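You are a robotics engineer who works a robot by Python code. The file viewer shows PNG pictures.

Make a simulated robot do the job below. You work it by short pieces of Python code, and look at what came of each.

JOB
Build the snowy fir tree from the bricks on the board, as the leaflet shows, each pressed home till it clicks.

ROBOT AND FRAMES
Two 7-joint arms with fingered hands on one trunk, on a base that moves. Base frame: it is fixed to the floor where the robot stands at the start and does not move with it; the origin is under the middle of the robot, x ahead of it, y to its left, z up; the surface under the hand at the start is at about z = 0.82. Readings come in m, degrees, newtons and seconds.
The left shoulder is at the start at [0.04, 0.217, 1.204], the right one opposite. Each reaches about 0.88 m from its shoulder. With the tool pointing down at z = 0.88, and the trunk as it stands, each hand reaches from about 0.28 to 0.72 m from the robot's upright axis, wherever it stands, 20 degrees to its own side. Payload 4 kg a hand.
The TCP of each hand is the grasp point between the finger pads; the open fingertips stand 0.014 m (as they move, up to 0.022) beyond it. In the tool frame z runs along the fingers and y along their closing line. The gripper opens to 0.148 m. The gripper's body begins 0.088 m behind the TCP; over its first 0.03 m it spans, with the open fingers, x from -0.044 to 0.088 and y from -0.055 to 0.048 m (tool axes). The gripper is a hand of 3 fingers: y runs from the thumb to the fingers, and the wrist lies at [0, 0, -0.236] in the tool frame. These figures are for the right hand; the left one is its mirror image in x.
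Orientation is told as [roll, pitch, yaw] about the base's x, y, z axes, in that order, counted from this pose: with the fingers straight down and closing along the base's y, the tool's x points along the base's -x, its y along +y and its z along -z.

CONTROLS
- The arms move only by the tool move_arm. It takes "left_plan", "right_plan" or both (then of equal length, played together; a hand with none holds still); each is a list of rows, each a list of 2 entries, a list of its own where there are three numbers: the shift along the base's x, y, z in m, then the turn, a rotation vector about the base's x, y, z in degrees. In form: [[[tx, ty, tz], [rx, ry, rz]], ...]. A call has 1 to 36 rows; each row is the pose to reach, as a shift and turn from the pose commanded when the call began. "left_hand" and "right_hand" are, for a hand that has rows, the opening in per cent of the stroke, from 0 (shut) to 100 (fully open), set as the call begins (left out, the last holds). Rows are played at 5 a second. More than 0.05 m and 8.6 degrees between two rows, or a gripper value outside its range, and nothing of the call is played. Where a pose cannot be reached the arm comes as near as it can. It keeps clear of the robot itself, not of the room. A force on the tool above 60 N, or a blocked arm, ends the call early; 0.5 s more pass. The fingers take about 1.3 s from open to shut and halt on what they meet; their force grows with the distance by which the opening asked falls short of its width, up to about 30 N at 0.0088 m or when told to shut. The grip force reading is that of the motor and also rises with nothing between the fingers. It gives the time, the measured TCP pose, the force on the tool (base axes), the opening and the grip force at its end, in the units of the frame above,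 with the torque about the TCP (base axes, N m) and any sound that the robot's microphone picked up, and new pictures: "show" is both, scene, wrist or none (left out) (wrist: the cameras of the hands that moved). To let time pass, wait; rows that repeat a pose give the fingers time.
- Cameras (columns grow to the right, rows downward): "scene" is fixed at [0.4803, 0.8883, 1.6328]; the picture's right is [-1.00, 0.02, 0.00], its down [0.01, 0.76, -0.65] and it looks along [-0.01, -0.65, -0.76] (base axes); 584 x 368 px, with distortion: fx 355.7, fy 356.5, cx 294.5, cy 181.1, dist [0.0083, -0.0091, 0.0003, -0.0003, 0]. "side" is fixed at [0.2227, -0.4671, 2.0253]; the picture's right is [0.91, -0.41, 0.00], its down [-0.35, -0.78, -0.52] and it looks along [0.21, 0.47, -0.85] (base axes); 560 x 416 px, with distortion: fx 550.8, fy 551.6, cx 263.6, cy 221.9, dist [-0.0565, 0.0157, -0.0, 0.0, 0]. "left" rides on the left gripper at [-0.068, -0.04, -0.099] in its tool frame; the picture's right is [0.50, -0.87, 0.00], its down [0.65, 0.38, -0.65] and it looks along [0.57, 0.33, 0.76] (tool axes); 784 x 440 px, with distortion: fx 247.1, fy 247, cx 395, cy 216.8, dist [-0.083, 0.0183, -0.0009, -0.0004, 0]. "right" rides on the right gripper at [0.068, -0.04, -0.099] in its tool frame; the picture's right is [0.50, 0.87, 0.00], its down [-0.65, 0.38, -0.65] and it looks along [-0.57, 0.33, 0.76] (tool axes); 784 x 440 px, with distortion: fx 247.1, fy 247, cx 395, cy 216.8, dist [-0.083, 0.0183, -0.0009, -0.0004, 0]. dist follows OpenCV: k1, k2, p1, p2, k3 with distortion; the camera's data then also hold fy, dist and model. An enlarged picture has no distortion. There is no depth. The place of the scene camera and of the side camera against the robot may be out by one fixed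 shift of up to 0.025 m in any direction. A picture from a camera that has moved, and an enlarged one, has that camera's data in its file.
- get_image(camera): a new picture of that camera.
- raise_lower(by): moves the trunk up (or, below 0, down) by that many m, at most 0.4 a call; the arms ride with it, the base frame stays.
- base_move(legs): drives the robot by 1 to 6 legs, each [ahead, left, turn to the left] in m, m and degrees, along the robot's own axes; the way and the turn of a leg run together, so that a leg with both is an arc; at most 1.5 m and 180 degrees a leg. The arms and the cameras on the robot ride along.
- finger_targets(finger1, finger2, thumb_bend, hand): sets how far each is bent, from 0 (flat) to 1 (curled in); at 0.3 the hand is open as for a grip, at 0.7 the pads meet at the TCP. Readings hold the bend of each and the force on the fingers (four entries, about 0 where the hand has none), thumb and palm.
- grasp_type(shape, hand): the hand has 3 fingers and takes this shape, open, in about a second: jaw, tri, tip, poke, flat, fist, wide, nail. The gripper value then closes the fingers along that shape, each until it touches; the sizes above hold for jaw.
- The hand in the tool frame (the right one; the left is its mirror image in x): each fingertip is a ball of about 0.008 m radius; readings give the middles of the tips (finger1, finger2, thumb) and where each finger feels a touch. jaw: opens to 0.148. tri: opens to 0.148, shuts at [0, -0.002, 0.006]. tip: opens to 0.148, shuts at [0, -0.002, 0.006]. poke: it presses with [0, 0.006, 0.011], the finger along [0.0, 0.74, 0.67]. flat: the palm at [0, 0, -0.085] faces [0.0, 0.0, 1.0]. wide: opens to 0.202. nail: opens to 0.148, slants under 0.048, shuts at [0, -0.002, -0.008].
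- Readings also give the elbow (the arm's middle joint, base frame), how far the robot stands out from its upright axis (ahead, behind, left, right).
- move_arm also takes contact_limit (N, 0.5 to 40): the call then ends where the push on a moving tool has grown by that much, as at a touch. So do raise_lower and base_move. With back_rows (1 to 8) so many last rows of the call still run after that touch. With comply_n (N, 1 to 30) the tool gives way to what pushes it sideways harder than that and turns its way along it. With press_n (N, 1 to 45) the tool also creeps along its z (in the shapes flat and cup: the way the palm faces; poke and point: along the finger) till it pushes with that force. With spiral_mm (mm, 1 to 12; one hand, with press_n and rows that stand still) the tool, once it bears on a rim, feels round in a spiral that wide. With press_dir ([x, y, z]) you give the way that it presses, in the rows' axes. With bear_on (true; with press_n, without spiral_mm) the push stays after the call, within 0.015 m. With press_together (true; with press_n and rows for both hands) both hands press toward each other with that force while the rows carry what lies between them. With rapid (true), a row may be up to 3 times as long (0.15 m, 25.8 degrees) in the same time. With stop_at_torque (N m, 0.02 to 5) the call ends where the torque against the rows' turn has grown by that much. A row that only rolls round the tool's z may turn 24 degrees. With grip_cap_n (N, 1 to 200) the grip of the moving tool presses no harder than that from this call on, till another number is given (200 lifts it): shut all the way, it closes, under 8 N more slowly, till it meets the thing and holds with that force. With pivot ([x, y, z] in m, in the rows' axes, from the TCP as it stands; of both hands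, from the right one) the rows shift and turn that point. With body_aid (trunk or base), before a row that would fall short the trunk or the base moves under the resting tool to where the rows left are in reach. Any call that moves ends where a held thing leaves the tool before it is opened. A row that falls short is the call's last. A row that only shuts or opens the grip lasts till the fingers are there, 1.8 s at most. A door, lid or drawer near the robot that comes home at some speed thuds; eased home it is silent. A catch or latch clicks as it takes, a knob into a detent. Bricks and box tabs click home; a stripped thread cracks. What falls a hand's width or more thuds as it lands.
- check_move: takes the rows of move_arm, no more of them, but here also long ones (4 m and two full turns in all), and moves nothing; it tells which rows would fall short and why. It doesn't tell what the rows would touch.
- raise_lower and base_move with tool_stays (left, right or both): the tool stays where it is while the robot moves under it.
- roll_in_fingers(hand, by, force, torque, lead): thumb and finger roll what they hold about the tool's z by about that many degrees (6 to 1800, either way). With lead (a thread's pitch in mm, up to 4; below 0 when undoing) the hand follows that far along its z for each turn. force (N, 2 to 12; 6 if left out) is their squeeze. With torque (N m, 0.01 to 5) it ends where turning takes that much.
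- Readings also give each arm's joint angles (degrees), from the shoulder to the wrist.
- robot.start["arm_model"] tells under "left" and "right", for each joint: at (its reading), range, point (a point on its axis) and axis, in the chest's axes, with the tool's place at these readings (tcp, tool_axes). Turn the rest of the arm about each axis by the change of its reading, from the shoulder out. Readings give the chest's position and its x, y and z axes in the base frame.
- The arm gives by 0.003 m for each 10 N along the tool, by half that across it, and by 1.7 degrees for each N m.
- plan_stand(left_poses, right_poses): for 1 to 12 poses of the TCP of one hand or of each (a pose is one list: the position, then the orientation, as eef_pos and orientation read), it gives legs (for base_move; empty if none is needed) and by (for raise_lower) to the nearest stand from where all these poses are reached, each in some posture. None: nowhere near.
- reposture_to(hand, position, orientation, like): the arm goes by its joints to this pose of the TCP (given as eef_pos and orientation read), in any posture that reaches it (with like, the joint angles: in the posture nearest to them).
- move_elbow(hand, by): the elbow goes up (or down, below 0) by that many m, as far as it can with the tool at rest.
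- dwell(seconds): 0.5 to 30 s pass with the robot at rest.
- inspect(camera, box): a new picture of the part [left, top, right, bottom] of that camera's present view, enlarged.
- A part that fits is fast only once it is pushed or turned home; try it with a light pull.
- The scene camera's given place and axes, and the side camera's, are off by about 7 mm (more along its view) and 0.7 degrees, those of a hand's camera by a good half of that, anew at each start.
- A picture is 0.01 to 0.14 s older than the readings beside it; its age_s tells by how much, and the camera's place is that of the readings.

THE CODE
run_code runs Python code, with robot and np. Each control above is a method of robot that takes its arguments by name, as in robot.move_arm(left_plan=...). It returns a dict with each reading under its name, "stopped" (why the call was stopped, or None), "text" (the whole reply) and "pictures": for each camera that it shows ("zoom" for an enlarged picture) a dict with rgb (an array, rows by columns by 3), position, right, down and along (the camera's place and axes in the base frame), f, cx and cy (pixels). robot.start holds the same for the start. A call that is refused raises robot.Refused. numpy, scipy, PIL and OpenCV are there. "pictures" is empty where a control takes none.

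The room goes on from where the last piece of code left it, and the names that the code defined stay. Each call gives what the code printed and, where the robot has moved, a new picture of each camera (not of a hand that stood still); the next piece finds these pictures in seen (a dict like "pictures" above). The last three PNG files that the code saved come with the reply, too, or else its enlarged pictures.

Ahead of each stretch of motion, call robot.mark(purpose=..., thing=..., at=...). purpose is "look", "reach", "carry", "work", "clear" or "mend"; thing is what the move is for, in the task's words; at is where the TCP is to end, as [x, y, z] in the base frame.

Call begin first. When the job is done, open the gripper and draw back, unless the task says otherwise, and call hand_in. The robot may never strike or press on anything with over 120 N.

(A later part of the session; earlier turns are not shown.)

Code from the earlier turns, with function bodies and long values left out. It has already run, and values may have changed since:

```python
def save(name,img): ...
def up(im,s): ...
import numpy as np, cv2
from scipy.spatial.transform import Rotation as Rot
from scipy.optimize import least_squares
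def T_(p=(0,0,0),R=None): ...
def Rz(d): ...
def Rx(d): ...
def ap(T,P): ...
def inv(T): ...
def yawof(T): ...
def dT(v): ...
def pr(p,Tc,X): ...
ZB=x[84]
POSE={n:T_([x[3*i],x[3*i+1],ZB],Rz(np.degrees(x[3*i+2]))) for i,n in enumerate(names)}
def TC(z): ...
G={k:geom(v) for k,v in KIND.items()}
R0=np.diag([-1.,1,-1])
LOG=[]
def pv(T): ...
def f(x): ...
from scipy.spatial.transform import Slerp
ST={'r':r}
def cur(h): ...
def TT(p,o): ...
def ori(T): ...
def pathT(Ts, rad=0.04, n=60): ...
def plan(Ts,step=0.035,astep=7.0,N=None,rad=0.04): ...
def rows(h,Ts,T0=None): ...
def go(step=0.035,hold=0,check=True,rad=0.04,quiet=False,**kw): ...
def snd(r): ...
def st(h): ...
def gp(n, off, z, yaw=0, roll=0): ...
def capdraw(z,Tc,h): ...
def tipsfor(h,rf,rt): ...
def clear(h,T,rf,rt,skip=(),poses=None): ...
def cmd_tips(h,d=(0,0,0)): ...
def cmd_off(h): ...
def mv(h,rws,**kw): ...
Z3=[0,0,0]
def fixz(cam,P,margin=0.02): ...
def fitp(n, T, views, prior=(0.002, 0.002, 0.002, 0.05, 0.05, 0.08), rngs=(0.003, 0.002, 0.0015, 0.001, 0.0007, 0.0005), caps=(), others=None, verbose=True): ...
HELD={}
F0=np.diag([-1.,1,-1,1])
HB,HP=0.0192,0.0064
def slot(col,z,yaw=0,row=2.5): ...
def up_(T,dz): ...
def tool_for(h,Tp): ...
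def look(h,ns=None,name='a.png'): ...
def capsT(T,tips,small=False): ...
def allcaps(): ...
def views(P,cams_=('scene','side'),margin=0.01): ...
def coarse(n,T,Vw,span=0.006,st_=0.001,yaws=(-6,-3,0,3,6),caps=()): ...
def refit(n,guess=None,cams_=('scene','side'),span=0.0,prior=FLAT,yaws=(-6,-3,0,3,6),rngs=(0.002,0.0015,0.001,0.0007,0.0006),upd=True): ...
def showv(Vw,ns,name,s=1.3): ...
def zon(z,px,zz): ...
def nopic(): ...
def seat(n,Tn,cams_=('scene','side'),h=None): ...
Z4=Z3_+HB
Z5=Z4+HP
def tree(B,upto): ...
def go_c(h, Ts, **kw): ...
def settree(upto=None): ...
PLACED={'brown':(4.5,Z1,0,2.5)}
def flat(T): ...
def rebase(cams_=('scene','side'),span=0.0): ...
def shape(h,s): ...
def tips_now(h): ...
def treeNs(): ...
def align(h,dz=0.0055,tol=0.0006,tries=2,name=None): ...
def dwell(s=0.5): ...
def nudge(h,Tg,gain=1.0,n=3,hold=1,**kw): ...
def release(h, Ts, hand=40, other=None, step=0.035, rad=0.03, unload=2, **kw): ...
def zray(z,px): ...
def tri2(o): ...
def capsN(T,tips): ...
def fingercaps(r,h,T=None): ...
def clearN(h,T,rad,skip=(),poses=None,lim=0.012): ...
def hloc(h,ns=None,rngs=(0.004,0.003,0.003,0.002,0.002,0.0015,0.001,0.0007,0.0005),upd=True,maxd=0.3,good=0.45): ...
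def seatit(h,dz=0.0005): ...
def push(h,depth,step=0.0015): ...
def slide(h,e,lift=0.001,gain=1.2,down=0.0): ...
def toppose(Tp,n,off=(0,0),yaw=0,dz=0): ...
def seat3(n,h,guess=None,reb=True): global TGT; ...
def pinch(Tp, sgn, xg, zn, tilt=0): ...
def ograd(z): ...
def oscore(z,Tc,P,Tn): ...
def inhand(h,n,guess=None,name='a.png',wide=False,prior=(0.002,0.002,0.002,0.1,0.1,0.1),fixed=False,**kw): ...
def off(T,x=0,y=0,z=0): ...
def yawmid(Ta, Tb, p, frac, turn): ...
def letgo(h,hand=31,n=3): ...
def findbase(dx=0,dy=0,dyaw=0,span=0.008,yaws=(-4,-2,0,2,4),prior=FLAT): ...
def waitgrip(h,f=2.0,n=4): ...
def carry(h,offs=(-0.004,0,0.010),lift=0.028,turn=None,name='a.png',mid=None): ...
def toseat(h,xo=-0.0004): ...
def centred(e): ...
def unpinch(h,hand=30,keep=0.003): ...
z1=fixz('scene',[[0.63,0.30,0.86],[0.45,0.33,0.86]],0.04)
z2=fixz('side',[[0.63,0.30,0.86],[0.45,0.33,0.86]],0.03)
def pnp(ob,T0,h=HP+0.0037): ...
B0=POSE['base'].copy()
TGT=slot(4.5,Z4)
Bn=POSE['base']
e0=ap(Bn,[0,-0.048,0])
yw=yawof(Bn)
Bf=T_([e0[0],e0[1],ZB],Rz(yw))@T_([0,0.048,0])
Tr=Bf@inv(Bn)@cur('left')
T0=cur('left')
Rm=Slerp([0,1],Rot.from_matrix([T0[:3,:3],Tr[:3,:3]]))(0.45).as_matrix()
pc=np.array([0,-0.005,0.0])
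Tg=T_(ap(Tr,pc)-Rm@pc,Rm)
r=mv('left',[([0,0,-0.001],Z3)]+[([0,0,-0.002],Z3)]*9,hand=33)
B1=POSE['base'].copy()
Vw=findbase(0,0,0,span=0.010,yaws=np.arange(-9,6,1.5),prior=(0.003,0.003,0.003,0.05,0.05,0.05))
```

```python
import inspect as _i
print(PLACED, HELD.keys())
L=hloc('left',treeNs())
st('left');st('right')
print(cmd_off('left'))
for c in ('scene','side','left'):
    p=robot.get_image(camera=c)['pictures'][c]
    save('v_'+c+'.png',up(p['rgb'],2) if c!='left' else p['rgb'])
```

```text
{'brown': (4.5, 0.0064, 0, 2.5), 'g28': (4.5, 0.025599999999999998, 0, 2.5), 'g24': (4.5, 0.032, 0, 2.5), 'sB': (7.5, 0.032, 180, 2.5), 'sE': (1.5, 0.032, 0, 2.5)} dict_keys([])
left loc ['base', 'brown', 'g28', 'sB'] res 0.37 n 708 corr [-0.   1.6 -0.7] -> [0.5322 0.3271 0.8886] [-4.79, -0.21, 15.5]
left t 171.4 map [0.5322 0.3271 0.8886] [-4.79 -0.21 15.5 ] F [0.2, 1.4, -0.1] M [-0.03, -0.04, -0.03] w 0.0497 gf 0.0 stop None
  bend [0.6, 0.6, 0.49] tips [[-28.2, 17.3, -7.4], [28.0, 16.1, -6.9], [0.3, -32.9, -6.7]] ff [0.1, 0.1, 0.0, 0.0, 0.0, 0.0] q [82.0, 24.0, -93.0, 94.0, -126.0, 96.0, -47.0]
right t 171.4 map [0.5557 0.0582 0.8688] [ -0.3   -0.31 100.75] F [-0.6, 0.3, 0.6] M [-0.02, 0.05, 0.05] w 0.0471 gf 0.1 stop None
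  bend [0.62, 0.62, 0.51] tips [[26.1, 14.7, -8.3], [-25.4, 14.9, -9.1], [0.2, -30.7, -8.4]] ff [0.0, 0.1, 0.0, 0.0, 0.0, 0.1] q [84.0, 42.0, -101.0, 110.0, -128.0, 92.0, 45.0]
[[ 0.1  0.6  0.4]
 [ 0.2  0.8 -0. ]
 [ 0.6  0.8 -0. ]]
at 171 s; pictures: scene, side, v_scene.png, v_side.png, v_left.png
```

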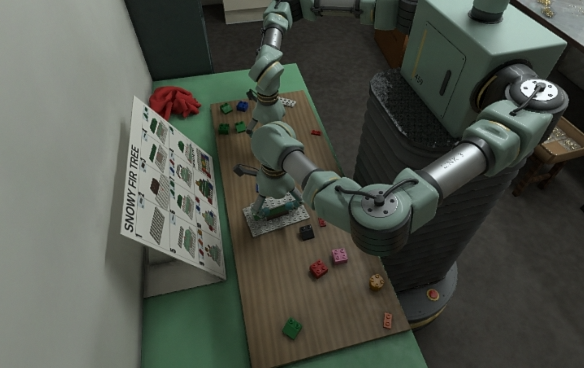

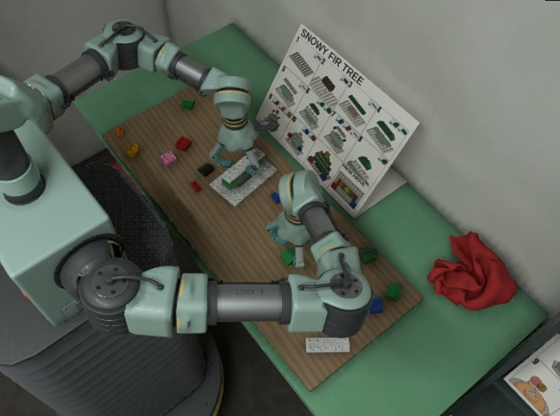

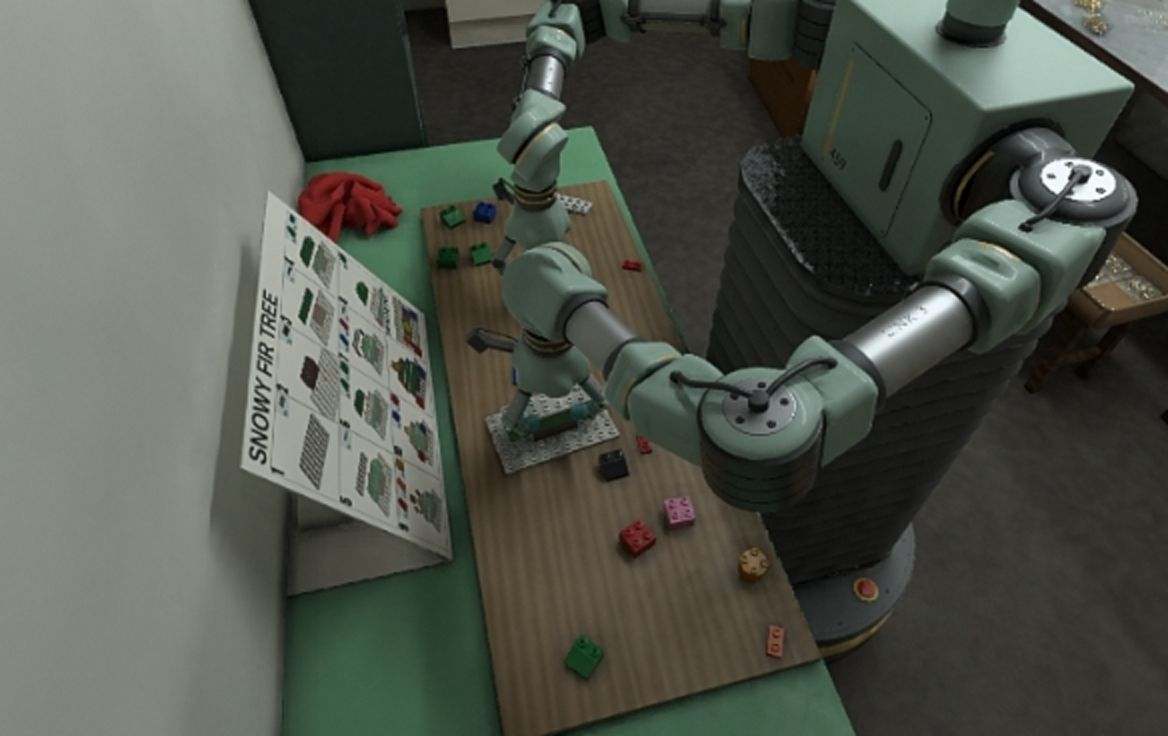

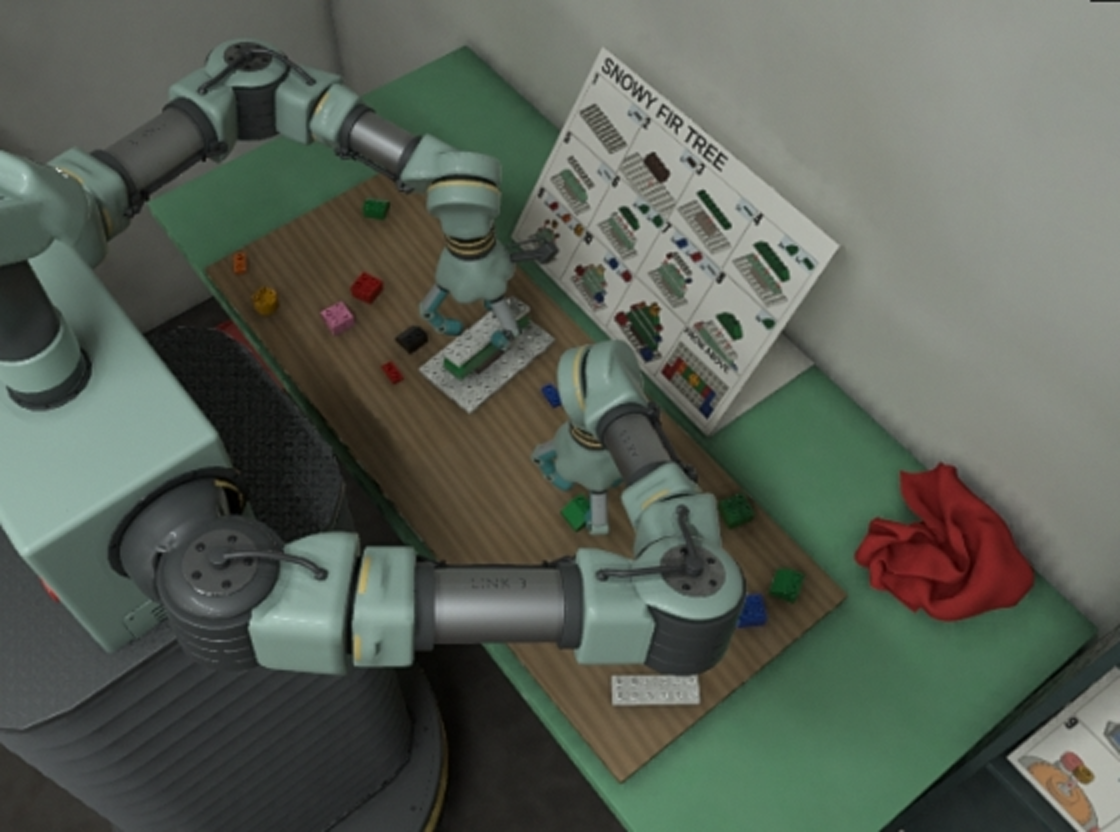

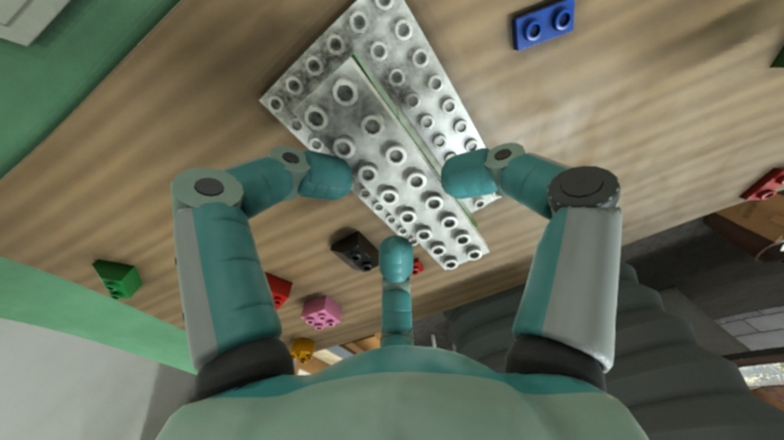

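```python
h='left'
TGT=slot(4.5,Z4)
Vw,e=seat3('w28','left',guess=TGT@T_([0,0,0.0024],Rx(-4.4)))
T=cur(h);tips=np.array(ST['r'][h+'_fingertips'])
print('tips in tree frame',(ap(inv(TGT),ap(T,tips))*1e3).round(1))
print('tool in tree',pv(inv(TGT)@T@T_([0,0,0],R0.T)))
print(G['w28']['a'],G['w28']['b'],G['w28']['h'],Z4,Z5)
showv(Vw,['w28'],'a.png')
```

```text
base fit res 0.18 n 1613 d [-0. -0. -0.] [-0. -0. -0.] sd [0.06 0.06 0.  ]
    [0.5339 0.3186 0.8324] [-0.   -0.   21.67]
left loc ['base', 'brown', 'g28', 'g24', 'sB'] res 0.39 n 745 corr [ 0.1 -0.2  0. ] -> [0.5323 0.3269 0.8886] [-4.65, -0.12, 15.52]
w28 fit res 0.27 n 1615 d [0.3 0.  0.2] [-1.   1.3  0. ] sd [0.05 0.06 0.08]
    [0.5341 0.3187 0.8861] [-5.36  1.26 21.59]
  SEAT w28 ([0.2, -0.0, 2.6], [-5.36, 1.27, -0.02])
tips in tree frame [[ 31.4  23.   11.1]
 [-24.6  27.8  10.6]
 [ -2.3 -23.7  14.4]]
tool in tree ([1.5, 8.3, 5.1], [-4.65, 0.13, -6.16])
0.06374439339463585 0.015744393394635844 0.005892461738237323 0.051199999999999996 0.0576
at 171 s; pictures: none, as the robot has not moved
```

```python
h='left'
Tt=toppose(TGT,'w28',(0,-0.001),yaw=-3,dz=0.010)
robot.mark(purpose='reach',thing='white 2x8 plate',at=list(map(float,Tt[:3,3])))
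T0=cur(h);T1=up_(T0,0.011);T1[:3,3]+=TGT[:3,1]*0.0005
r=go(left=[T1,T_([*(0.5*T1[:2,3]+0.5*Tt[:2,3]),Tt[2,3]],Tt[:3,:3])],step=0.007,rad=0.006)
Vw,e=seat3('w28','left',guess=POSE['w28'])
nopic()
```

```text
left t 172.8 map [0.5343 0.3239 0.9039] [ 0.17  0.2  18.82] F [0.4, -0.9, 0.6] M [0.0, 0.0, 0.0] w 0.0497 gf 0.0 stop None
  bend [0.6, 0.6, 0.49] tips [[-28.2, 17.3, -7.4], [28.0, 16.1, -6.9], [0.3, -32.9, -6.7]] ff [0.1, 0.0, 0.1, 0.0, 0.0, 0.0] q [85.0, 20.0, -95.0, 93.0, -126.0, 101.0, -44.0]
  err ([1.0, 1.4, 0.8], [0.09, 0.24, 0.14])
base fit res 0.18 n 1653 d [-0.  0. -0.] [ 0. -0.  0.] sd [0.06 0.06 0.  ]
    [0.5339 0.3186 0.8324] [ 0.   -0.   21.67]
left loc ['base', 'brown', 'g28', 'g24', 'sB'] res 0.39 n 800 corr [-0.4 -1.8 -1.3] -> [0.5339 0.322  0.9027] [0.25, 0.28, 18.73]
w28 fit res 0.26 n 1648 d [ 0. -0. -0.] [-0.1  0.   0. ] sd [0.05 0.06 0.08]
    [0.5342 0.3186 0.8861] [-5.43  1.31 21.6 ]
  SEAT w28 ([0.2, -0.1, 2.5], [-5.43, 1.32, -0.01])
at 173 s; pictures: scene, left, side, n.png
```

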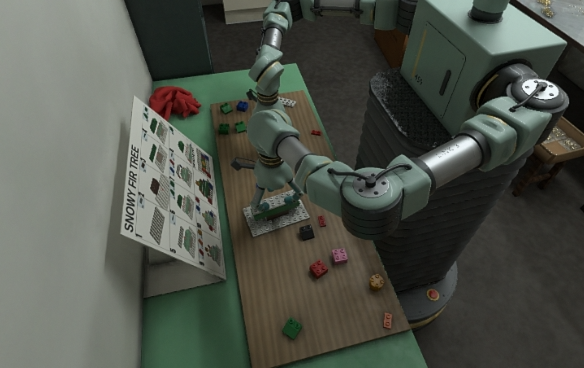

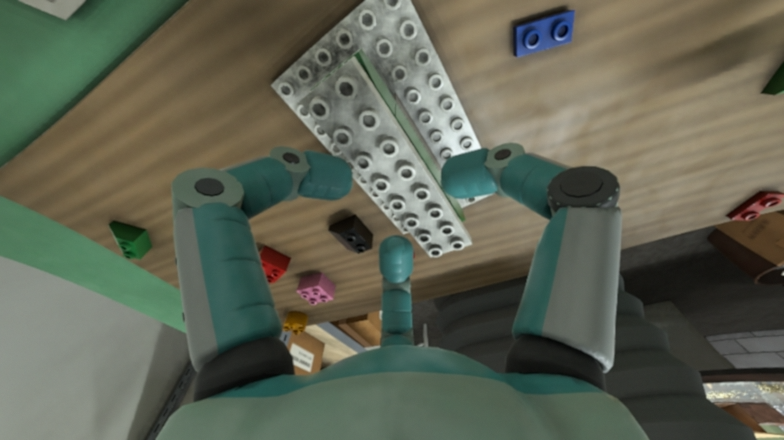

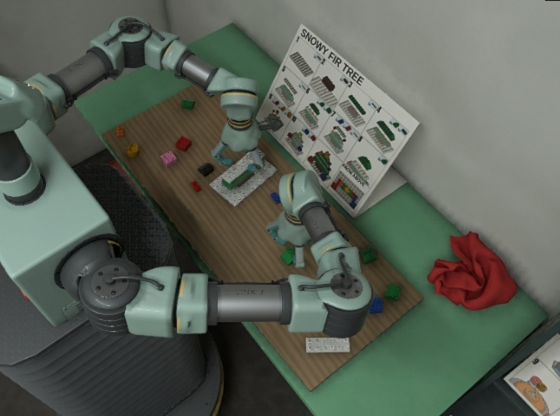

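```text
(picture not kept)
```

```python
h='left'
Tt=toppose(TGT,'w28',(0,-0.0008),yaw=-3,dz=0.0075)
r=go(left=[up_(Tt,0.002),Tt],step=0.0015,rad=0.002,left_hand=4,hold=1)
hloc(h,treeNs())
T=cur(h);tips=np.array(ST['r'][h+'_fingertips'])
print('tips in tree frame',(ap(inv(TGT),ap(T,tips))*1e3).round(1))
print('tool in tree',pv(inv(TGT)@T@T_([0,0,0],R0.T)));nopic()
```

```text
left t 174.6 map [0.5337 0.3167 0.8993] [ 0.15 -0.02 18.73] F [0.2, 0.8, 0.5] M [0.01, -0.01, 0.01] w 0.006 gf 0.0 stop None
  bend [0.73, 0.73, 0.62] tips [[-9.3, 5.2, -7.2], [8.5, 5.1, -8.0], [-0.5, -11.5, -8.2]] ff [0.0, 0.0, 0.0, 0.0, 0.1, 0.1] q [85.0, 20.0, -95.0, 93.0, -127.0, 100.0, -43.0]
  err ([-0.6, -1.1, -1.4], [0.14, 0.03, 0.06])
left loc ['base', 'brown', 'g28', 'g24', 'sB'] res 0.32 n 681 corr [0.2 1.6 1.4] -> [0.5339 0.3183 0.9007] [0.22, -0.02, 18.84]
tips in tree frame [[  9.4   4.5  24.3]
 [ -8.4   5.3  25.1]
 [ -0.2 -11.7  25.3]]
tool in tree ([-0.1, -0.2, 17.1], [0.22, -0.02, -2.83])
at 175 s; pictures: scene, left, side, n.png
```

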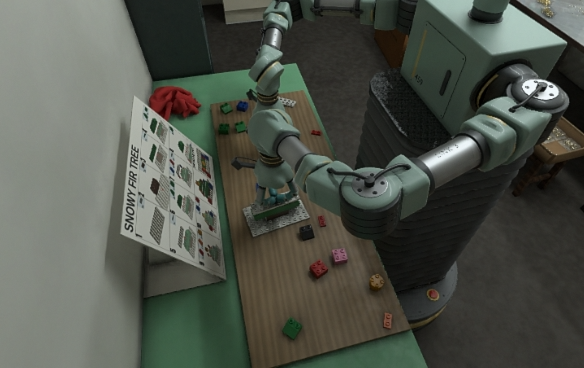

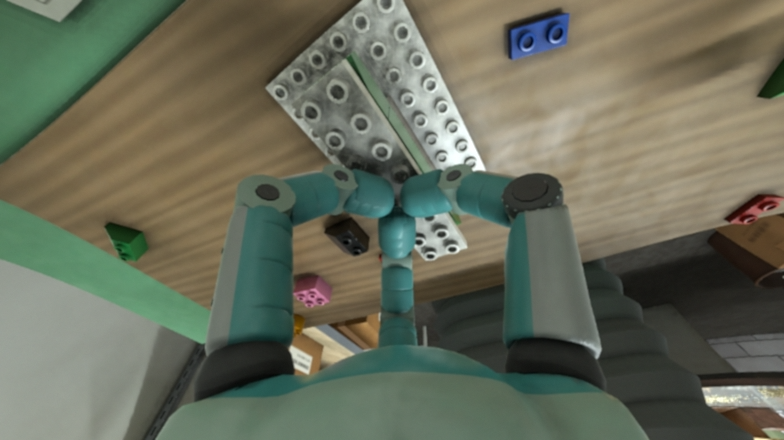

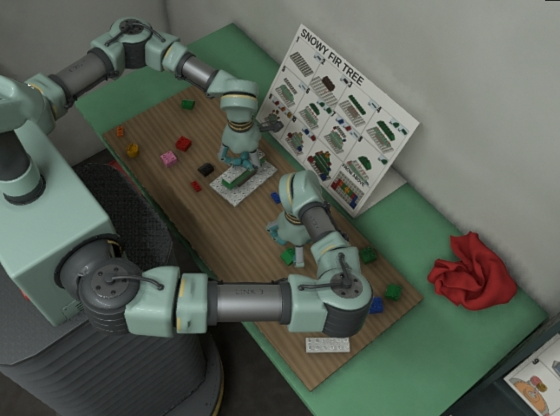

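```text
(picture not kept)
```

```python
h='left'
robot.mark(purpose='work',thing='white 2x8 plate',at=list(map(float,toppose(TGT,'w28')[:3,3])))
r=mv(h,[([0,0,-0.002],Z3),([0,0,-0.004],Z3),([0,0,-0.0055],Z3)])
r=mv(h,[(Z3,Z3)]*5,press_n=35)
Vw,e=seat3('w28','left',guess=up_(TGT,0.001))
T=cur(h);print('tool in tree',pv(inv(TGT)@T@T_([0,0,0],R0.T)),cmd_off(h).mean(0))
showv(Vw,['w28'],'a.png')
```

```text
left t 175.4 map [0.5332 0.3194 0.8976] [ 0.22 -0.02 18.84] F [-0.6, 0.2, 0.8] M [0.02, -0.01, 0.0] w 0.0052 gf 0.0 stop None
  bend [0.73, 0.73, 0.62] tips [[-9.1, 5.9, -7.9], [8.5, 5.1, -8.0], [-0.5, -11.5, -8.2]] ff [0.1, 0.0, 0.0, 0.1, 0.9, 0.0] q [85.0, 20.0, -96.0, 93.0, -127.0, 100.0, -43.0]
  >> left_touch [None, None, [0.0052, -0.0106, -0.0011]]
left t 176.8 map [0.5346 0.317  0.8894] [ 0.02 -0.42 18.74] F [-3.0, -0.6, 28.2] M [0.0, -0.02, -0.05] w 0.0098 gf 5.8 stop None
  bend [0.76, 0.76, 0.91] tips [[-6.7, 3.4, -12.8], [7.7, 3.4, -13.7], [-0.7, -8.9, -12.4]] ff [15.8, 11.1, 0.0, 0.0, 16.3, 0.0] q [84.0, 19.0, -96.0, 92.0, -127.0, 99.0, -43.0]
  >> left_touch [[-0.0037, 0.006, -0.0066], [0.0037, 0.004, -0.0066], [0.0028, -0.008, -0.0062]]
base fit res 0.18 n 1662 d [ 0.  0. -0.] [-0. -0.  0.] sd [0.06 0.06 0.  ]
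    [0.534  0.3186 0.8324] [-0.   -0.   21.68]
left loc ['base', 'brown', 'g28', 'g24', 'sB'] res 0.32 n 641 corr [ 0.  -0.9 -0.3] -> [0.5347 0.3161 0.8891] [0.01, -0.45, 18.81]
w28 fit res 0.32 n 1071 d [ 0.1 -0.1 -0.6] [ 0.2 -0.5  0. ] sd [0.06 0.07 0.1 ]
    [0.5341 0.3185 0.884 ] [ 0.16 -0.46 21.71]
  SEAT w28 ([0.1, -0.1, 0.4], [0.16, -0.46, 0.04])
tool in tree ([-0.3, -2.5, 5.5], [0.0, -0.45, -2.86]) [ -1.1          2.53333333 -13.3       ]
at 177 s; pictures: scene, left, side
```

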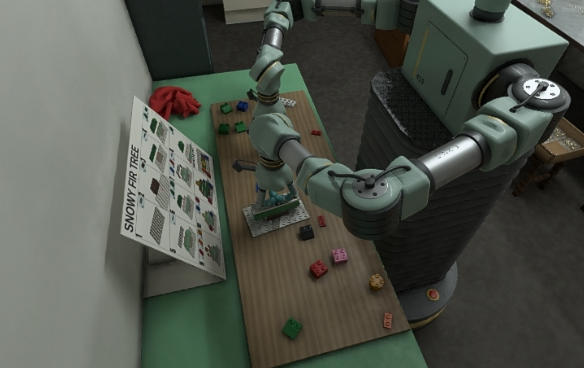

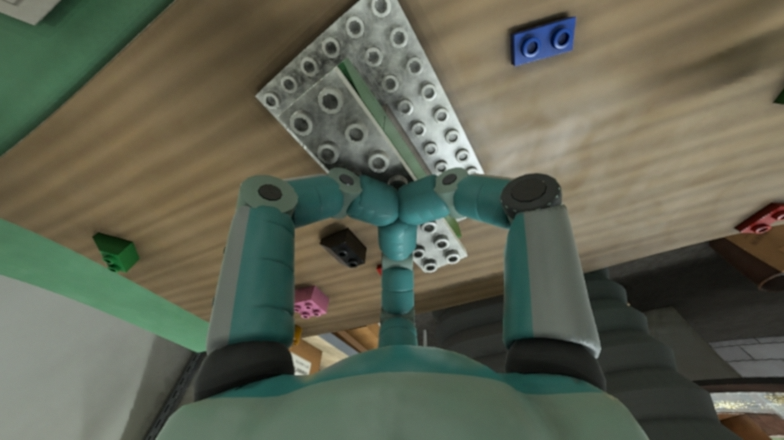

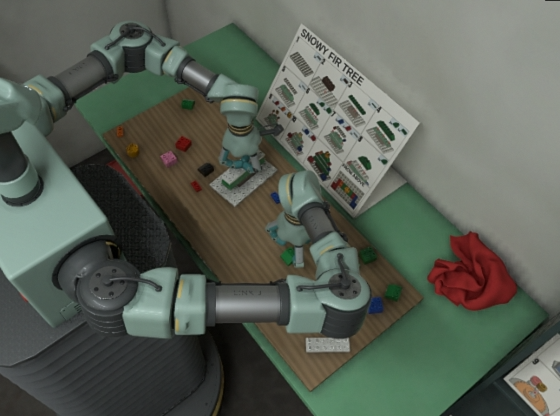

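```python
h='left'
r=mv(h,[(Z3,Z3)]*6,press_n=42)
print(r['text'][:600])
Vw,e=seat3('w28','left',guess=up_(TGT,0.0004))
T=cur(h);print('tool in tree',pv(inv(TGT)@T@T_([0,0,0],R0.T)),cmd_off(h).mean(0))
nopic()
```

```text
left t 178.2 map [0.5358 0.3154 0.8876] [-0.49 -0.65 18.81] F [-3.7, -1.4, 40.9] M [-0.01, 0.1, 0.0] w 0.0118 gf 6.4 stop None
  bend [0.76, 0.76, 0.92] tips [[-7.5, 3.9, -13.5], [7.1, 4.5, -14.4], [0.0, -8.1, -12.6]] ff [21.7, 19.4, 0.0, 0.1, 25.5, 0.0] q [83.0, 19.0, -96.0, 91.0, -127.0, 98.0, -43.0]
  >> left_touch [[-0.0038, 0.0051, -0.0068], [0.004, 0.0051, -0.0075], [0.0033, -0.0071, -0.0067]]
  >> heard click
time: 178.2
left_eef_pos: [0.5334, 0.316, 0.8877]
left_orientation: [-0.4, -1.0, 18.5]
left_force: [-3.7, -1.4, 40.9]
left_mean force: [-3.03, -0.38, 37.07]
left_ft_torque: [-0.01, 0.1, 0.0]
left_width: 0.0118
left_grip_force: 6.4
left_shape: nail
left_bend: [0.76, 0.76, 0.92]
left_finger forces: [21.7, 19.4, 0.0, 0.1, 25.5, 0.0]
left_fingertips: [[-0.0075, 0.0039, -0.0135], [0.0071, 0.0045, -0.0144], [0.0, -0.0081, -0.0126]]
left_touch: [[-0.0038, 0.0051, -0.0068], [0.004, 0.0051, -0.0075], [0.0033, -0.0071, -0.0067]]
left_joint angles: [83.2, 19.4, -95.6, 91.4, -127.4, 98.1, -43.1]
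left_elbo
base fit res 0.19 n 1651 d [ 0. -0. -0.] [-0. -0. -0.] sd [0.06 0.06 0.  ]
    [0.534  0.3186 0.8324] [-0.   -0.   21.67]
left loc ['base', 'brown', 'g28', 'g24', 'sB'] res 0.3 n 686 corr [-0.9  0.6 -0.3] -> [0.5349 0.316  0.8873] [-0.44, -0.67, 18.76]
w28 fit res 0.33 n 1068 d [ 0.2 -0.1 -0.5] [ 0.1 -0.   0. ] sd [0.06 0.07 0.09]
    [0.5342 0.3186 0.8834] [ 0.05 -0.03 21.72]
  SEAT w28 ([0.2, -0.1, -0.1], [0.05, -0.03, 0.05])
tool in tree ([-0.1, -2.7, 3.8], [-0.46, -0.66, -2.92]) [ -2.16666667   2.66666667 -20.66666667]
at 178 s; pictures: scene, side, n.png
```

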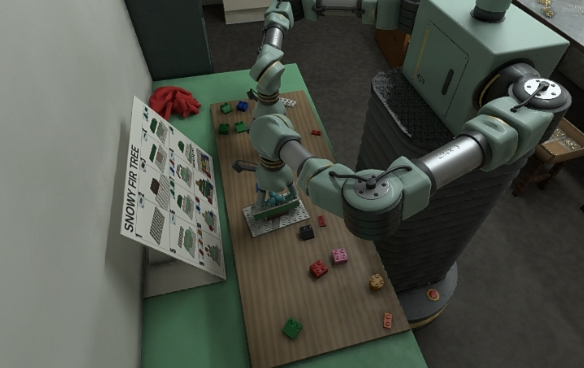

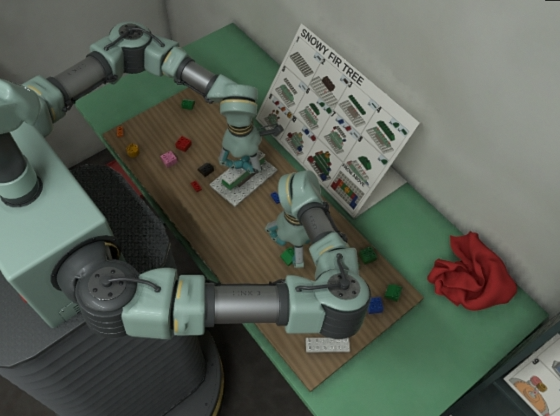

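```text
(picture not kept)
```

```python
h='left'
PLACED['w28']=(4.5,Z4,0,2.5);settree()
T0=cur(h);T1=up_(T0,0.028)
robot.mark(purpose='clear',thing='white 2x8 plate',at=list(map(float,T1[:3,3])))
r=release(h,[up_(T0,0.008),T1],hand=4,step=0.008,rad=0.004,unload=2)
rebase();hloc(h,treeNs())
for n in ['sA','g22','sF']:
    refit(n)
print(G['sA']['a'],G['sA']['b'],G['sA']['h'],G['sA']['studs'])
nopic()
```

```text
left t 179.8 map [0.5353 0.316  0.8942] [ 0.16  0.03 18.76] F [-0.2, -0.8, 0.9] M [-0.03, 0.02, -0.01] w 0.0062 gf 0.0 stop stopped in row 6 (left hand): the held thing left the tool; the commanded pose is now the measured one
  bend [0.73, 0.73, 0.62] tips [[-9.5, 5.2, -8.9], [9.0, 4.7, -8.4], [0.5, -10.4, -8.1]] ff [0.1, 0.0, 0.1, 0.1, 0.0, 0.0] q [84.0, 19.0, -96.0, 92.0, -127.0, 99.0, -43.0]
  >> stopped in row 6 (left hand) the held thing left the tool; the commanded pose is now the measured one
base fit res 0.17 n 1649 d [ 0. -0. -0.] [-0. -0. -0.] sd [0.05 0.06 0.  ]
    [0.534  0.3186 0.8324] [-0.   -0.   21.67]
left loc ['base', 'brown', 'g28', 'sB', 'w28'] res 0.35 n 1124 corr [ 0.  -0.6 -0. ] -> [0.5354 0.3154 0.8942] [0.1, -0.07, 18.75]
sA fit res 0.1 n 131 d [ 0.1 -0.3 -0. ] [-0.  -0.  -0.1] sd [0.17 0.18 0.  ]
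    [0.5406 0.0552 0.8324] [-0.  -0.  10.7]
g22 fit res 0.22 n 485 d [ 0.  0. -0.] [-0.  0.  0.] sd [0.1  0.12 0.  ]
    [ 0.7143 -0.0208  0.8324] [-0.    0.   -1.74]
sF fit res 0.32 n 371 d [ 0.   0.1 -0. ] [-0.   0.  -0.1] sd [0.11 0.11 0.  ]
    [0.4913 0.6238 0.8324] [  -0.      0.   -126.11]
0.015744393394635844 0.015744393394635844 0.01873451653258355 [[ 0.008 -0.008]
 [ 0.008  0.008]]
at 180 s; pictures: scene, left, side, n.png
```

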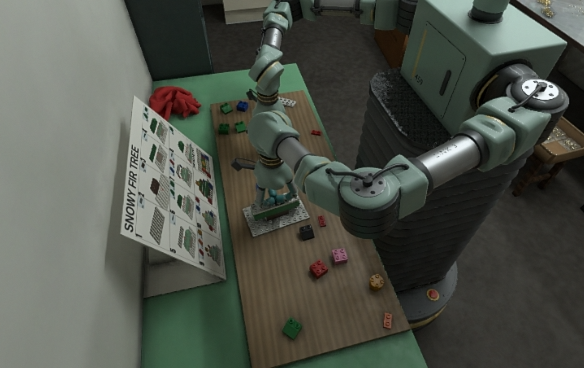

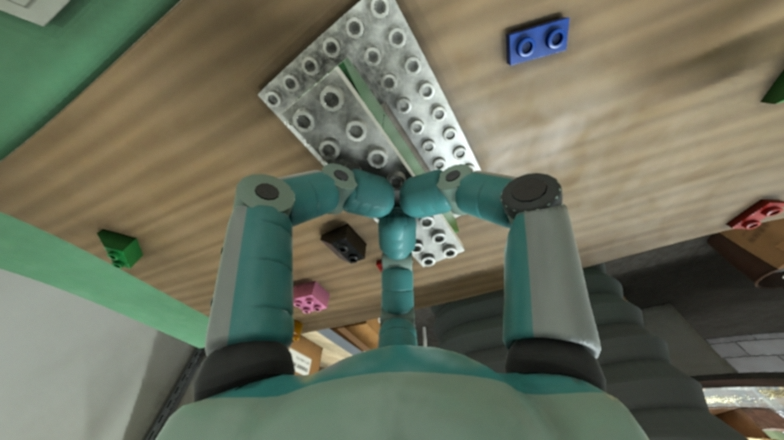

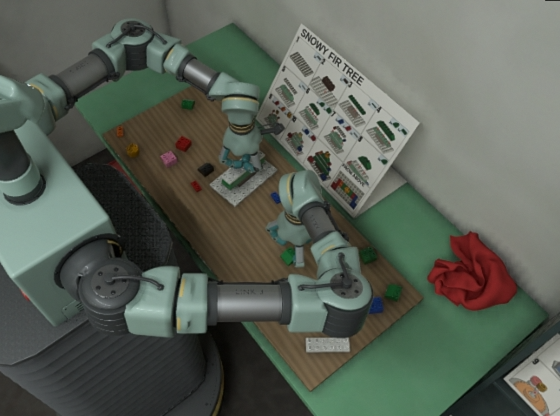

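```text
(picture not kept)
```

```python
hloc('right',['sA','g22','sC','b12','rR','base'])
TR=pinch(POSE['sA'],-1,0.0025,0.0155)
TLg=pinch(POSE['sF'],+1,0.0025,0.0155);TL=up_(TLg,0.022)
print(ori(TR),TR[:3,3],ori(TL),TL[:3,3],clearN('right',TR,0.031,['sA']),clearN('left',TLg,0.031,['sF']))
T0=cur('left')
wl=[up_(T0,0.02),yawmid(T0,TL,[0.515,0.42,0.93],0.35,ori(TL)[2]-ori(T0)[2]),yawmid(T0,TL,[0.495,0.60,0.905],0.92,ori(TL)[2]-ori(T0)[2]),TL]
pl=plan([T0]+wl,0.035,rad=0.02);print(len(pl))
for T in pl[::2]: print(T[:3,3].round(3),ori(T),clearN('left',T,0.031))
print(robot.check_move(left_plan=rows('left',pl))['text'])
nopic()
```

```text
right loc ['sA'] res 0.46 n 167 corr [-0.4  0.4 -0.2] -> [0.5564 0.0581 0.8694] [-0.29, -0.31, 100.77]
[ -0.    0.  100.7] [0.55652154 0.05819185 0.84685617] [ -0.    -0.   143.89] [0.49787154 0.63281611 0.86885617] [] []
21
[0.535 0.319 0.911] [ 0.1  -0.07 18.75] []
[0.53  0.345 0.919] [ 0.1  -0.07 31.14] []
[0.523 0.377 0.923] [ 0.1  -0.07 44.43] []
[0.517 0.409 0.928] [ 0.1  -0.07 57.72] []
[0.513 0.441 0.927] [ 1.000e-01 -7.000e-02  7.102e+01] []
[0.509 0.475 0.922] [ 1.000e-01 -7.000e-02  8.431e+01] []
[0.505 0.508 0.918] [ 1.00e-01 -7.00e-02  9.76e+01] []
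[0.501 0.542 0.913] [ 1.0000e-01 -7.0000e-02  1.1089e+02] []
[0.498 0.576 0.908] [ 1.0000e-01 -7.0000e-02  1.2419e+02] []
[0.496 0.608 0.895] [ 7.0000e-02 -5.0000e-02  1.3662e+02] []
[0.498 0.633 0.869] [ -0.    -0.   143.89] []
every row is in reach
left fingertips at the last pose, as now bent (base frame): [[0.487, 0.635, 0.879], [0.502, 0.624, 0.878], [0.504, 0.643, 0.878]]
at 180 s; pictures: scene, side, n.png
```

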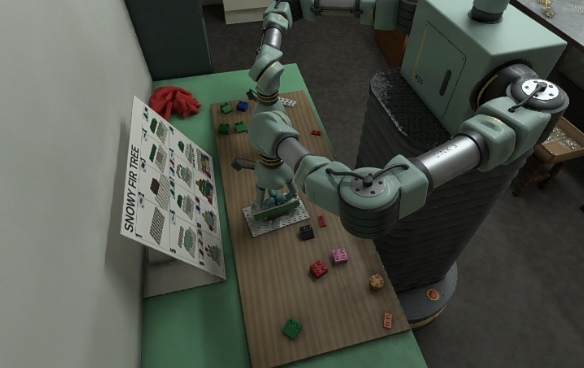

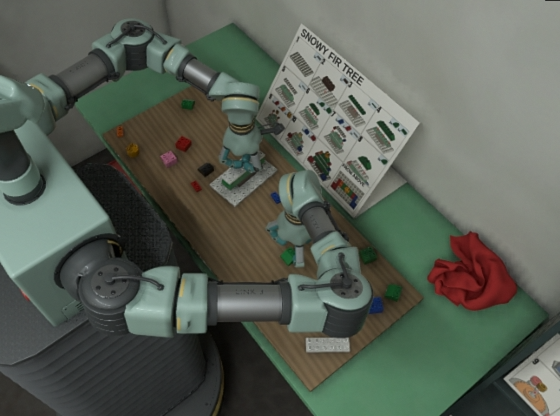

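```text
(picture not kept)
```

```python
robot.mark(purpose='reach',thing='green slope brick',at=list(map(float,TR[:3,3])))
r=go(left=[up_(cur('left'),0.02)],right=[up_(TR,0.008),TR],step=0.006,rad=0.004,hold=1)
hloc('right',['sA','g22','sC','b12','rR','base'])
print('tool vs wanted',pv(inv(TR)@cur('right')))
print('tips in piece',(ap(inv(POSE['sA']),ap(cur('right'),np.array(ST['r']['right_fingertips'])))*1e3).round(1))
nopic()
```

```text
left t 181.5 map [0.5357 0.3153 0.9139] [ 0.1  -0.17 18.75] F [0.0, -0.1, 1.2] M [-0.01, 0.01, 0.03] w 0.0063 gf 0.1 stop None
  bend [0.73, 0.73, 0.62] tips [[-9.5, 5.2, -8.9], [9.0, 4.7, -8.4], [0.5, -10.4, -8.1]] ff [0.0, 0.0, 0.0, 0.0, 0.1, 0.0] q [87.0, 19.0, -95.0, 93.0, -125.0, 101.0, -43.0]
  err ([0.4, -0.0, -0.3], [0.03, -0.09, 0.0])
right t 181.5 map [0.5558 0.0592 0.8467] [-9.0000e-02  9.0000e-02  1.0077e+02] F [-0.3, 0.5, 0.7] M [-0.02, -0.02, 0.0] w 0.0471 gf 0.0 stop None
  bend [0.62, 0.62, 0.51] tips [[26.1, 14.7, -8.3], [-25.4, 14.9, -9.1], [0.2, -30.7, -8.4]] ff [0.0, 0.0, 0.0, 0.0, 0.0, 0.0] q [82.0, 42.0, -101.0, 108.0, -129.0, 91.0, 46.0]
  err ([-0.7, 1.0, -0.1], [-0.07, -0.1, 0.08])
right loc ['sA', 'rR'] res 0.5 n 197 corr [ 0.6 -0.3  0. ] -> [0.5565 0.0589 0.8468] [-0.1, 0.14, 100.81]
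tool vs wanted ([-0.7, -0.1, 0.1], [0.1, 0.14, -0.11])
tips in piece [[  1.6 -25.4  22.7]
 [  1.3  26.1  23.4]
 [ 47.    0.6  22.9]]
at 181 s; pictures: scene, right, left, side, n.png
```

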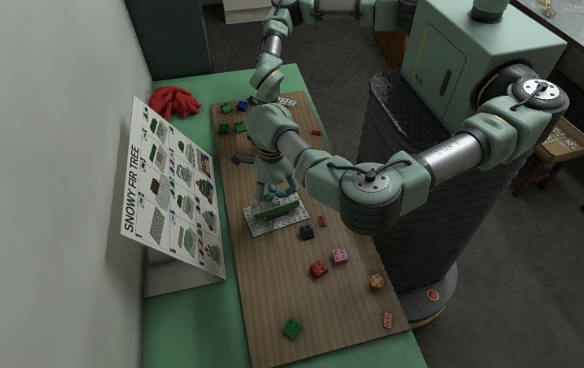

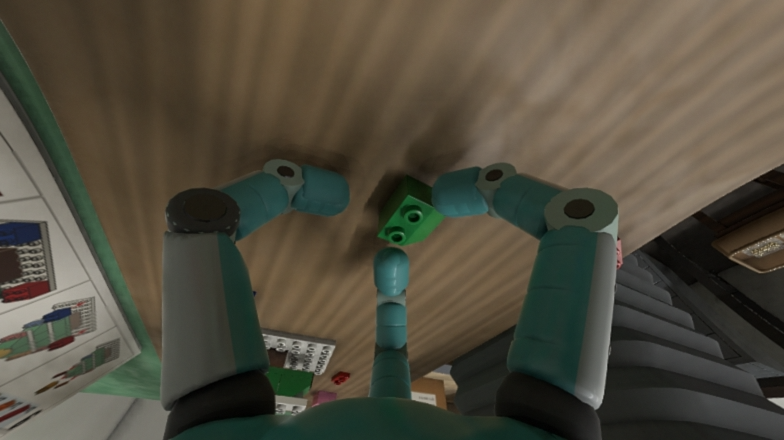

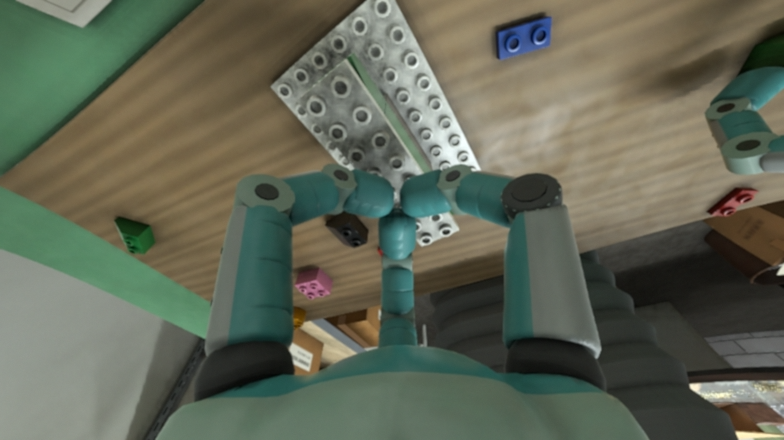

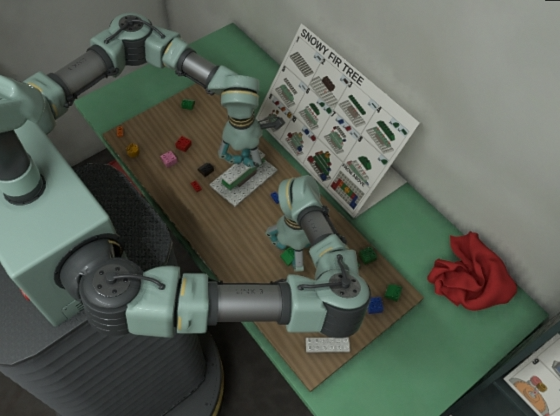

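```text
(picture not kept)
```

```python
robot.mark(purpose='reach',thing='green slope bricks',at=list(map(float,TL[:3,3])))
T0=cur('left');tu=ori(TL)[2]-ori(T0)[2]
wl=[yawmid(T0,TL,[0.515,0.42,0.93],0.35,tu),yawmid(T0,TL,[0.495,0.60,0.905],0.92,tu),TL]
pl=rows('left',plan([T0]+wl,0.04,rad=0.03));print(len(pl))
r=robot.move_arm(left_plan=pl,right_plan=[[Z3,Z3]]*len(pl),left_hand=31,right_hand=21,grip_cap_n=200);ST['r']=r;LOG.append(r)
st('left');st('right');snd(r)
hloc('left',['sF','r22','pink','yel','o12','black'])
hloc('right',['g22','sC','b12','rR']+treeNs(),maxd=0.4,upd=False)
im=inhand('right','sA',POSE['sA'],name='a.png')
```

```text
20
left t 186.9 map [0.4968 0.6321 0.8665] [ 2.4000e-01 -5.0000e-02  1.4425e+02] F [-0.5, 0.3, -0.2] M [0.02, -0.02, -0.01] w 0.0478 gf 0.0 stop None
  bend [0.62, 0.61, 0.5] tips [[-25.4, 16.2, -8.6], [28.0, 16.4, -7.6], [0.8, -30.9, -7.7]] ff [0.1, 0.0, 0.0, 0.0, 0.1, 0.1] q [72.0, 50.0, -78.0, 79.0, -133.0, 104.0, 36.0]
right t 186.9 map [0.5555 0.0594 0.8477] [-1.0000e-01  2.4000e-01  1.0081e+02] F [-0.5, -0.3, 0.6] M [-0.02, 0.0, 0.04] w 0.0321 gf 0.1 stop None
  bend [0.65, 0.65, 0.55] tips [[22.1, 12.2, -7.1], [-22.0, 11.7, -6.8], [-0.1, -24.1, -7.9]] ff [11.2, 11.1, 0.0, 0.1, 0.0, 0.0] q [82.0, 42.0, -101.0, 108.0, -129.0, 91.0, 46.0]
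  >> right_touch [[0.0158, 0.0143, -0.0002], [-0.0166, 0.0138, 0.0], None]
left loc ['sF', 'yel'] res 0.54 n 356 corr [0.7 2.  2.2] -> [0.4975 0.6342 0.8687] [-0.05, 0.06, 144.09]
right loc ['rR', 'base', 'sE', 'w28'] res 0.3 n 556 corr [ 0.2 -0.1 -0.9] -> [0.5556 0.0593 0.8468] [-0.16, 0.37, 100.82]
  held sA res 0.37 inl 110 / 146 tool [ -0.3  14.6 -14.5] [  0.1   0.  -89.3] map [0.5412 0.0563 0.8331] [-0.2 -0.1 11.5]
at 187 s; pictures: scene, right, left, side, a.png
```

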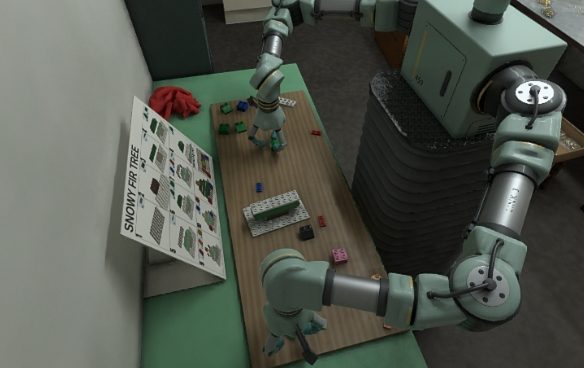

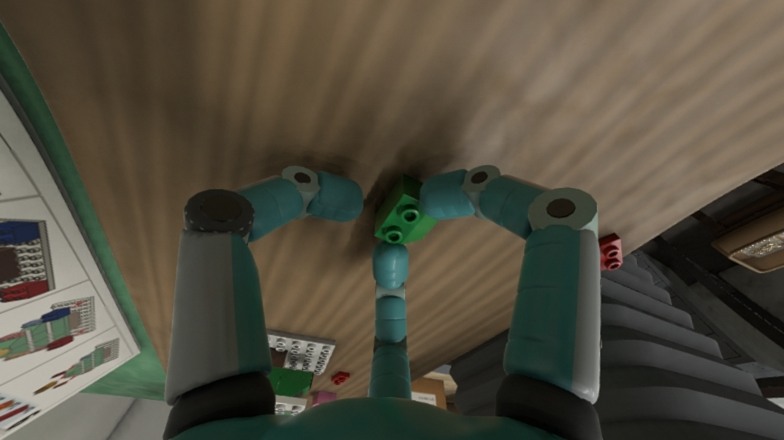

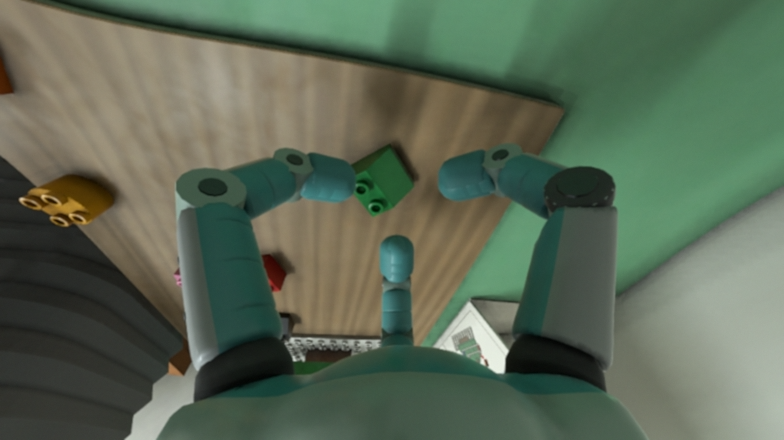

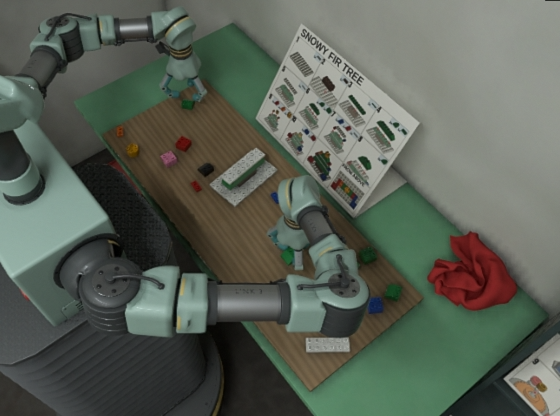

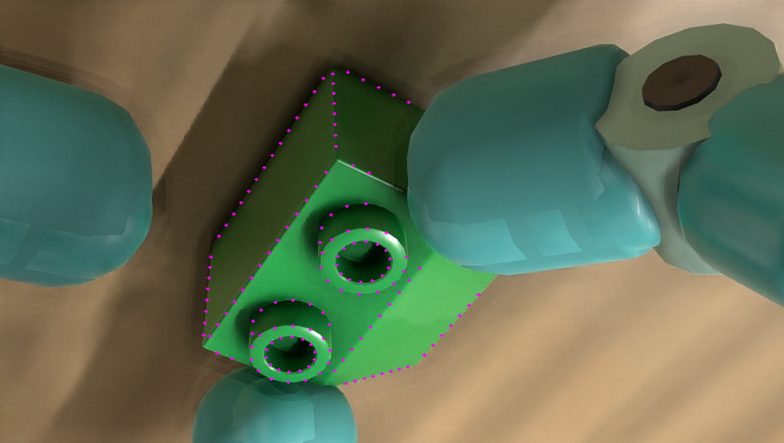

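```python
h='right';rebase()
TGT=slot(2.5,Z5,0)
robot.mark(purpose='carry',thing='green slope brick',at=list(map(float,tool_for(h,TGT)[:3,3])))
L,e=carry(h,offs=(0,0,0.009),lift=0.02)
```

```text
base fit res 0.17 n 1749 d [-0.  0. -0.] [-0. -0.  0.] sd [0.05 0.05 0.  ]
    [0.534  0.3186 0.8324] [-0.   -0.   21.68]
at seat [-2.0000e-02  5.0000e-02  1.1098e+02] [('w28', 11.1, 6)]
right t 190.9 map [0.5174 0.3115 0.9127] [-1.1000e-01  2.0000e-02  1.1071e+02] F [0.2, 1.5, 0.4] M [0.01, 0.0, -0.01] w 0.0322 gf 0.0 stop None
  bend [0.65, 0.65, 0.55] tips [[21.8, 12.9, -8.8], [-22.9, 12.6, -8.4], [-0.1, -24.1, -7.9]] ff [19.2, 19.1, 0.1, 0.0, 0.0, 0.0] q [88.0, 4.0, -97.0, 84.0, -122.0, 99.0, 44.0]
  err ([-0.4, -0.8, -0.8], [0.06, -0.08, -0.27])
  >> right_touch [[0.016, 0.0141, 0.0], [-0.0161, 0.014, 0.0], None]
right loc ['base', 'brown', 'g28', 'g24', 'sB', 'w28'] res 0.39 n 1282 corr [ 0.4  0.7 -0.5] -> [0.5178 0.3123 0.9122] [-0.14, 0.03, 110.67]
  held sA res 0.3 inl 122 / 148 tool [ -0.4  14.6 -13.9] [ -0.1   0.4 -89.3] map [0.5043 0.3068 0.8983] [-0.2  0.2 21.4]
  vs target ([0.0, -0.0, 8.3], [-0.15, 0.23, -0.3])
at 191 s; pictures: scene, right, side, a.png
```

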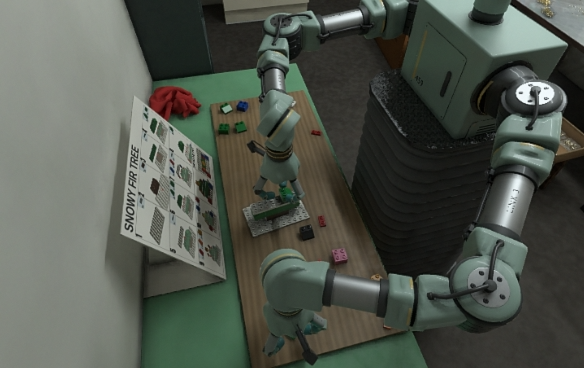

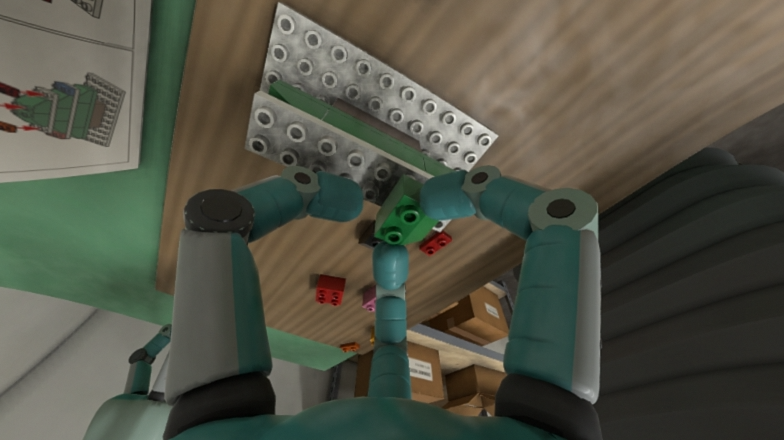

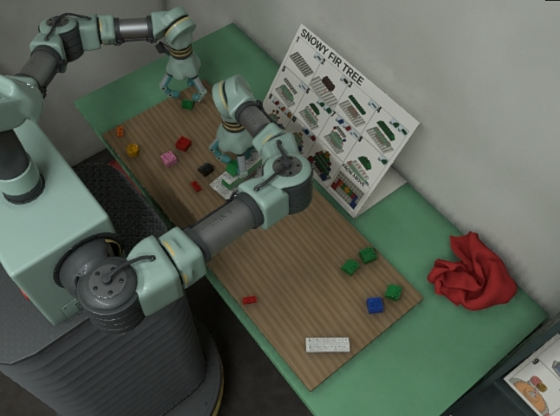

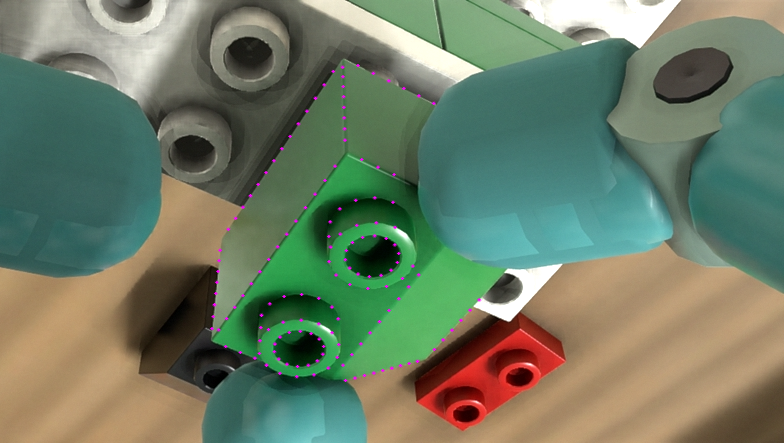

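```python
e=seatit(h,0.0015);print(centred(e));nopic()
```

```text
nudge [-0.1  0.  -6.8] [ 0.22 -0.16  0.3 ] F [0.3, 1.2, 3.0] ff [21.4, 22.2, 0.0, 0.1, 0.0, 0.0] None None
right loc ['base', 'brown', 'g28', 'g24', 'sB', 'w28'] res 0.34 n 1263 corr [-0.2  0.3 -0.2] -> [0.5179 0.3121 0.9074] [-0.05, 0.07, 111.06]
  held sA res 0.34 inl 122 / 148 tool [ -0.4  14.5 -13.7] [ -0.1   0.1 -89.2] map [0.5045 0.3065 0.8936] [-0.1  0.1 21.9]
  vs target ([0.1, -0.4, 3.7], [-0.15, 0.09, 0.18])
True
at 192 s; pictures: scene, right, side, n.png
```

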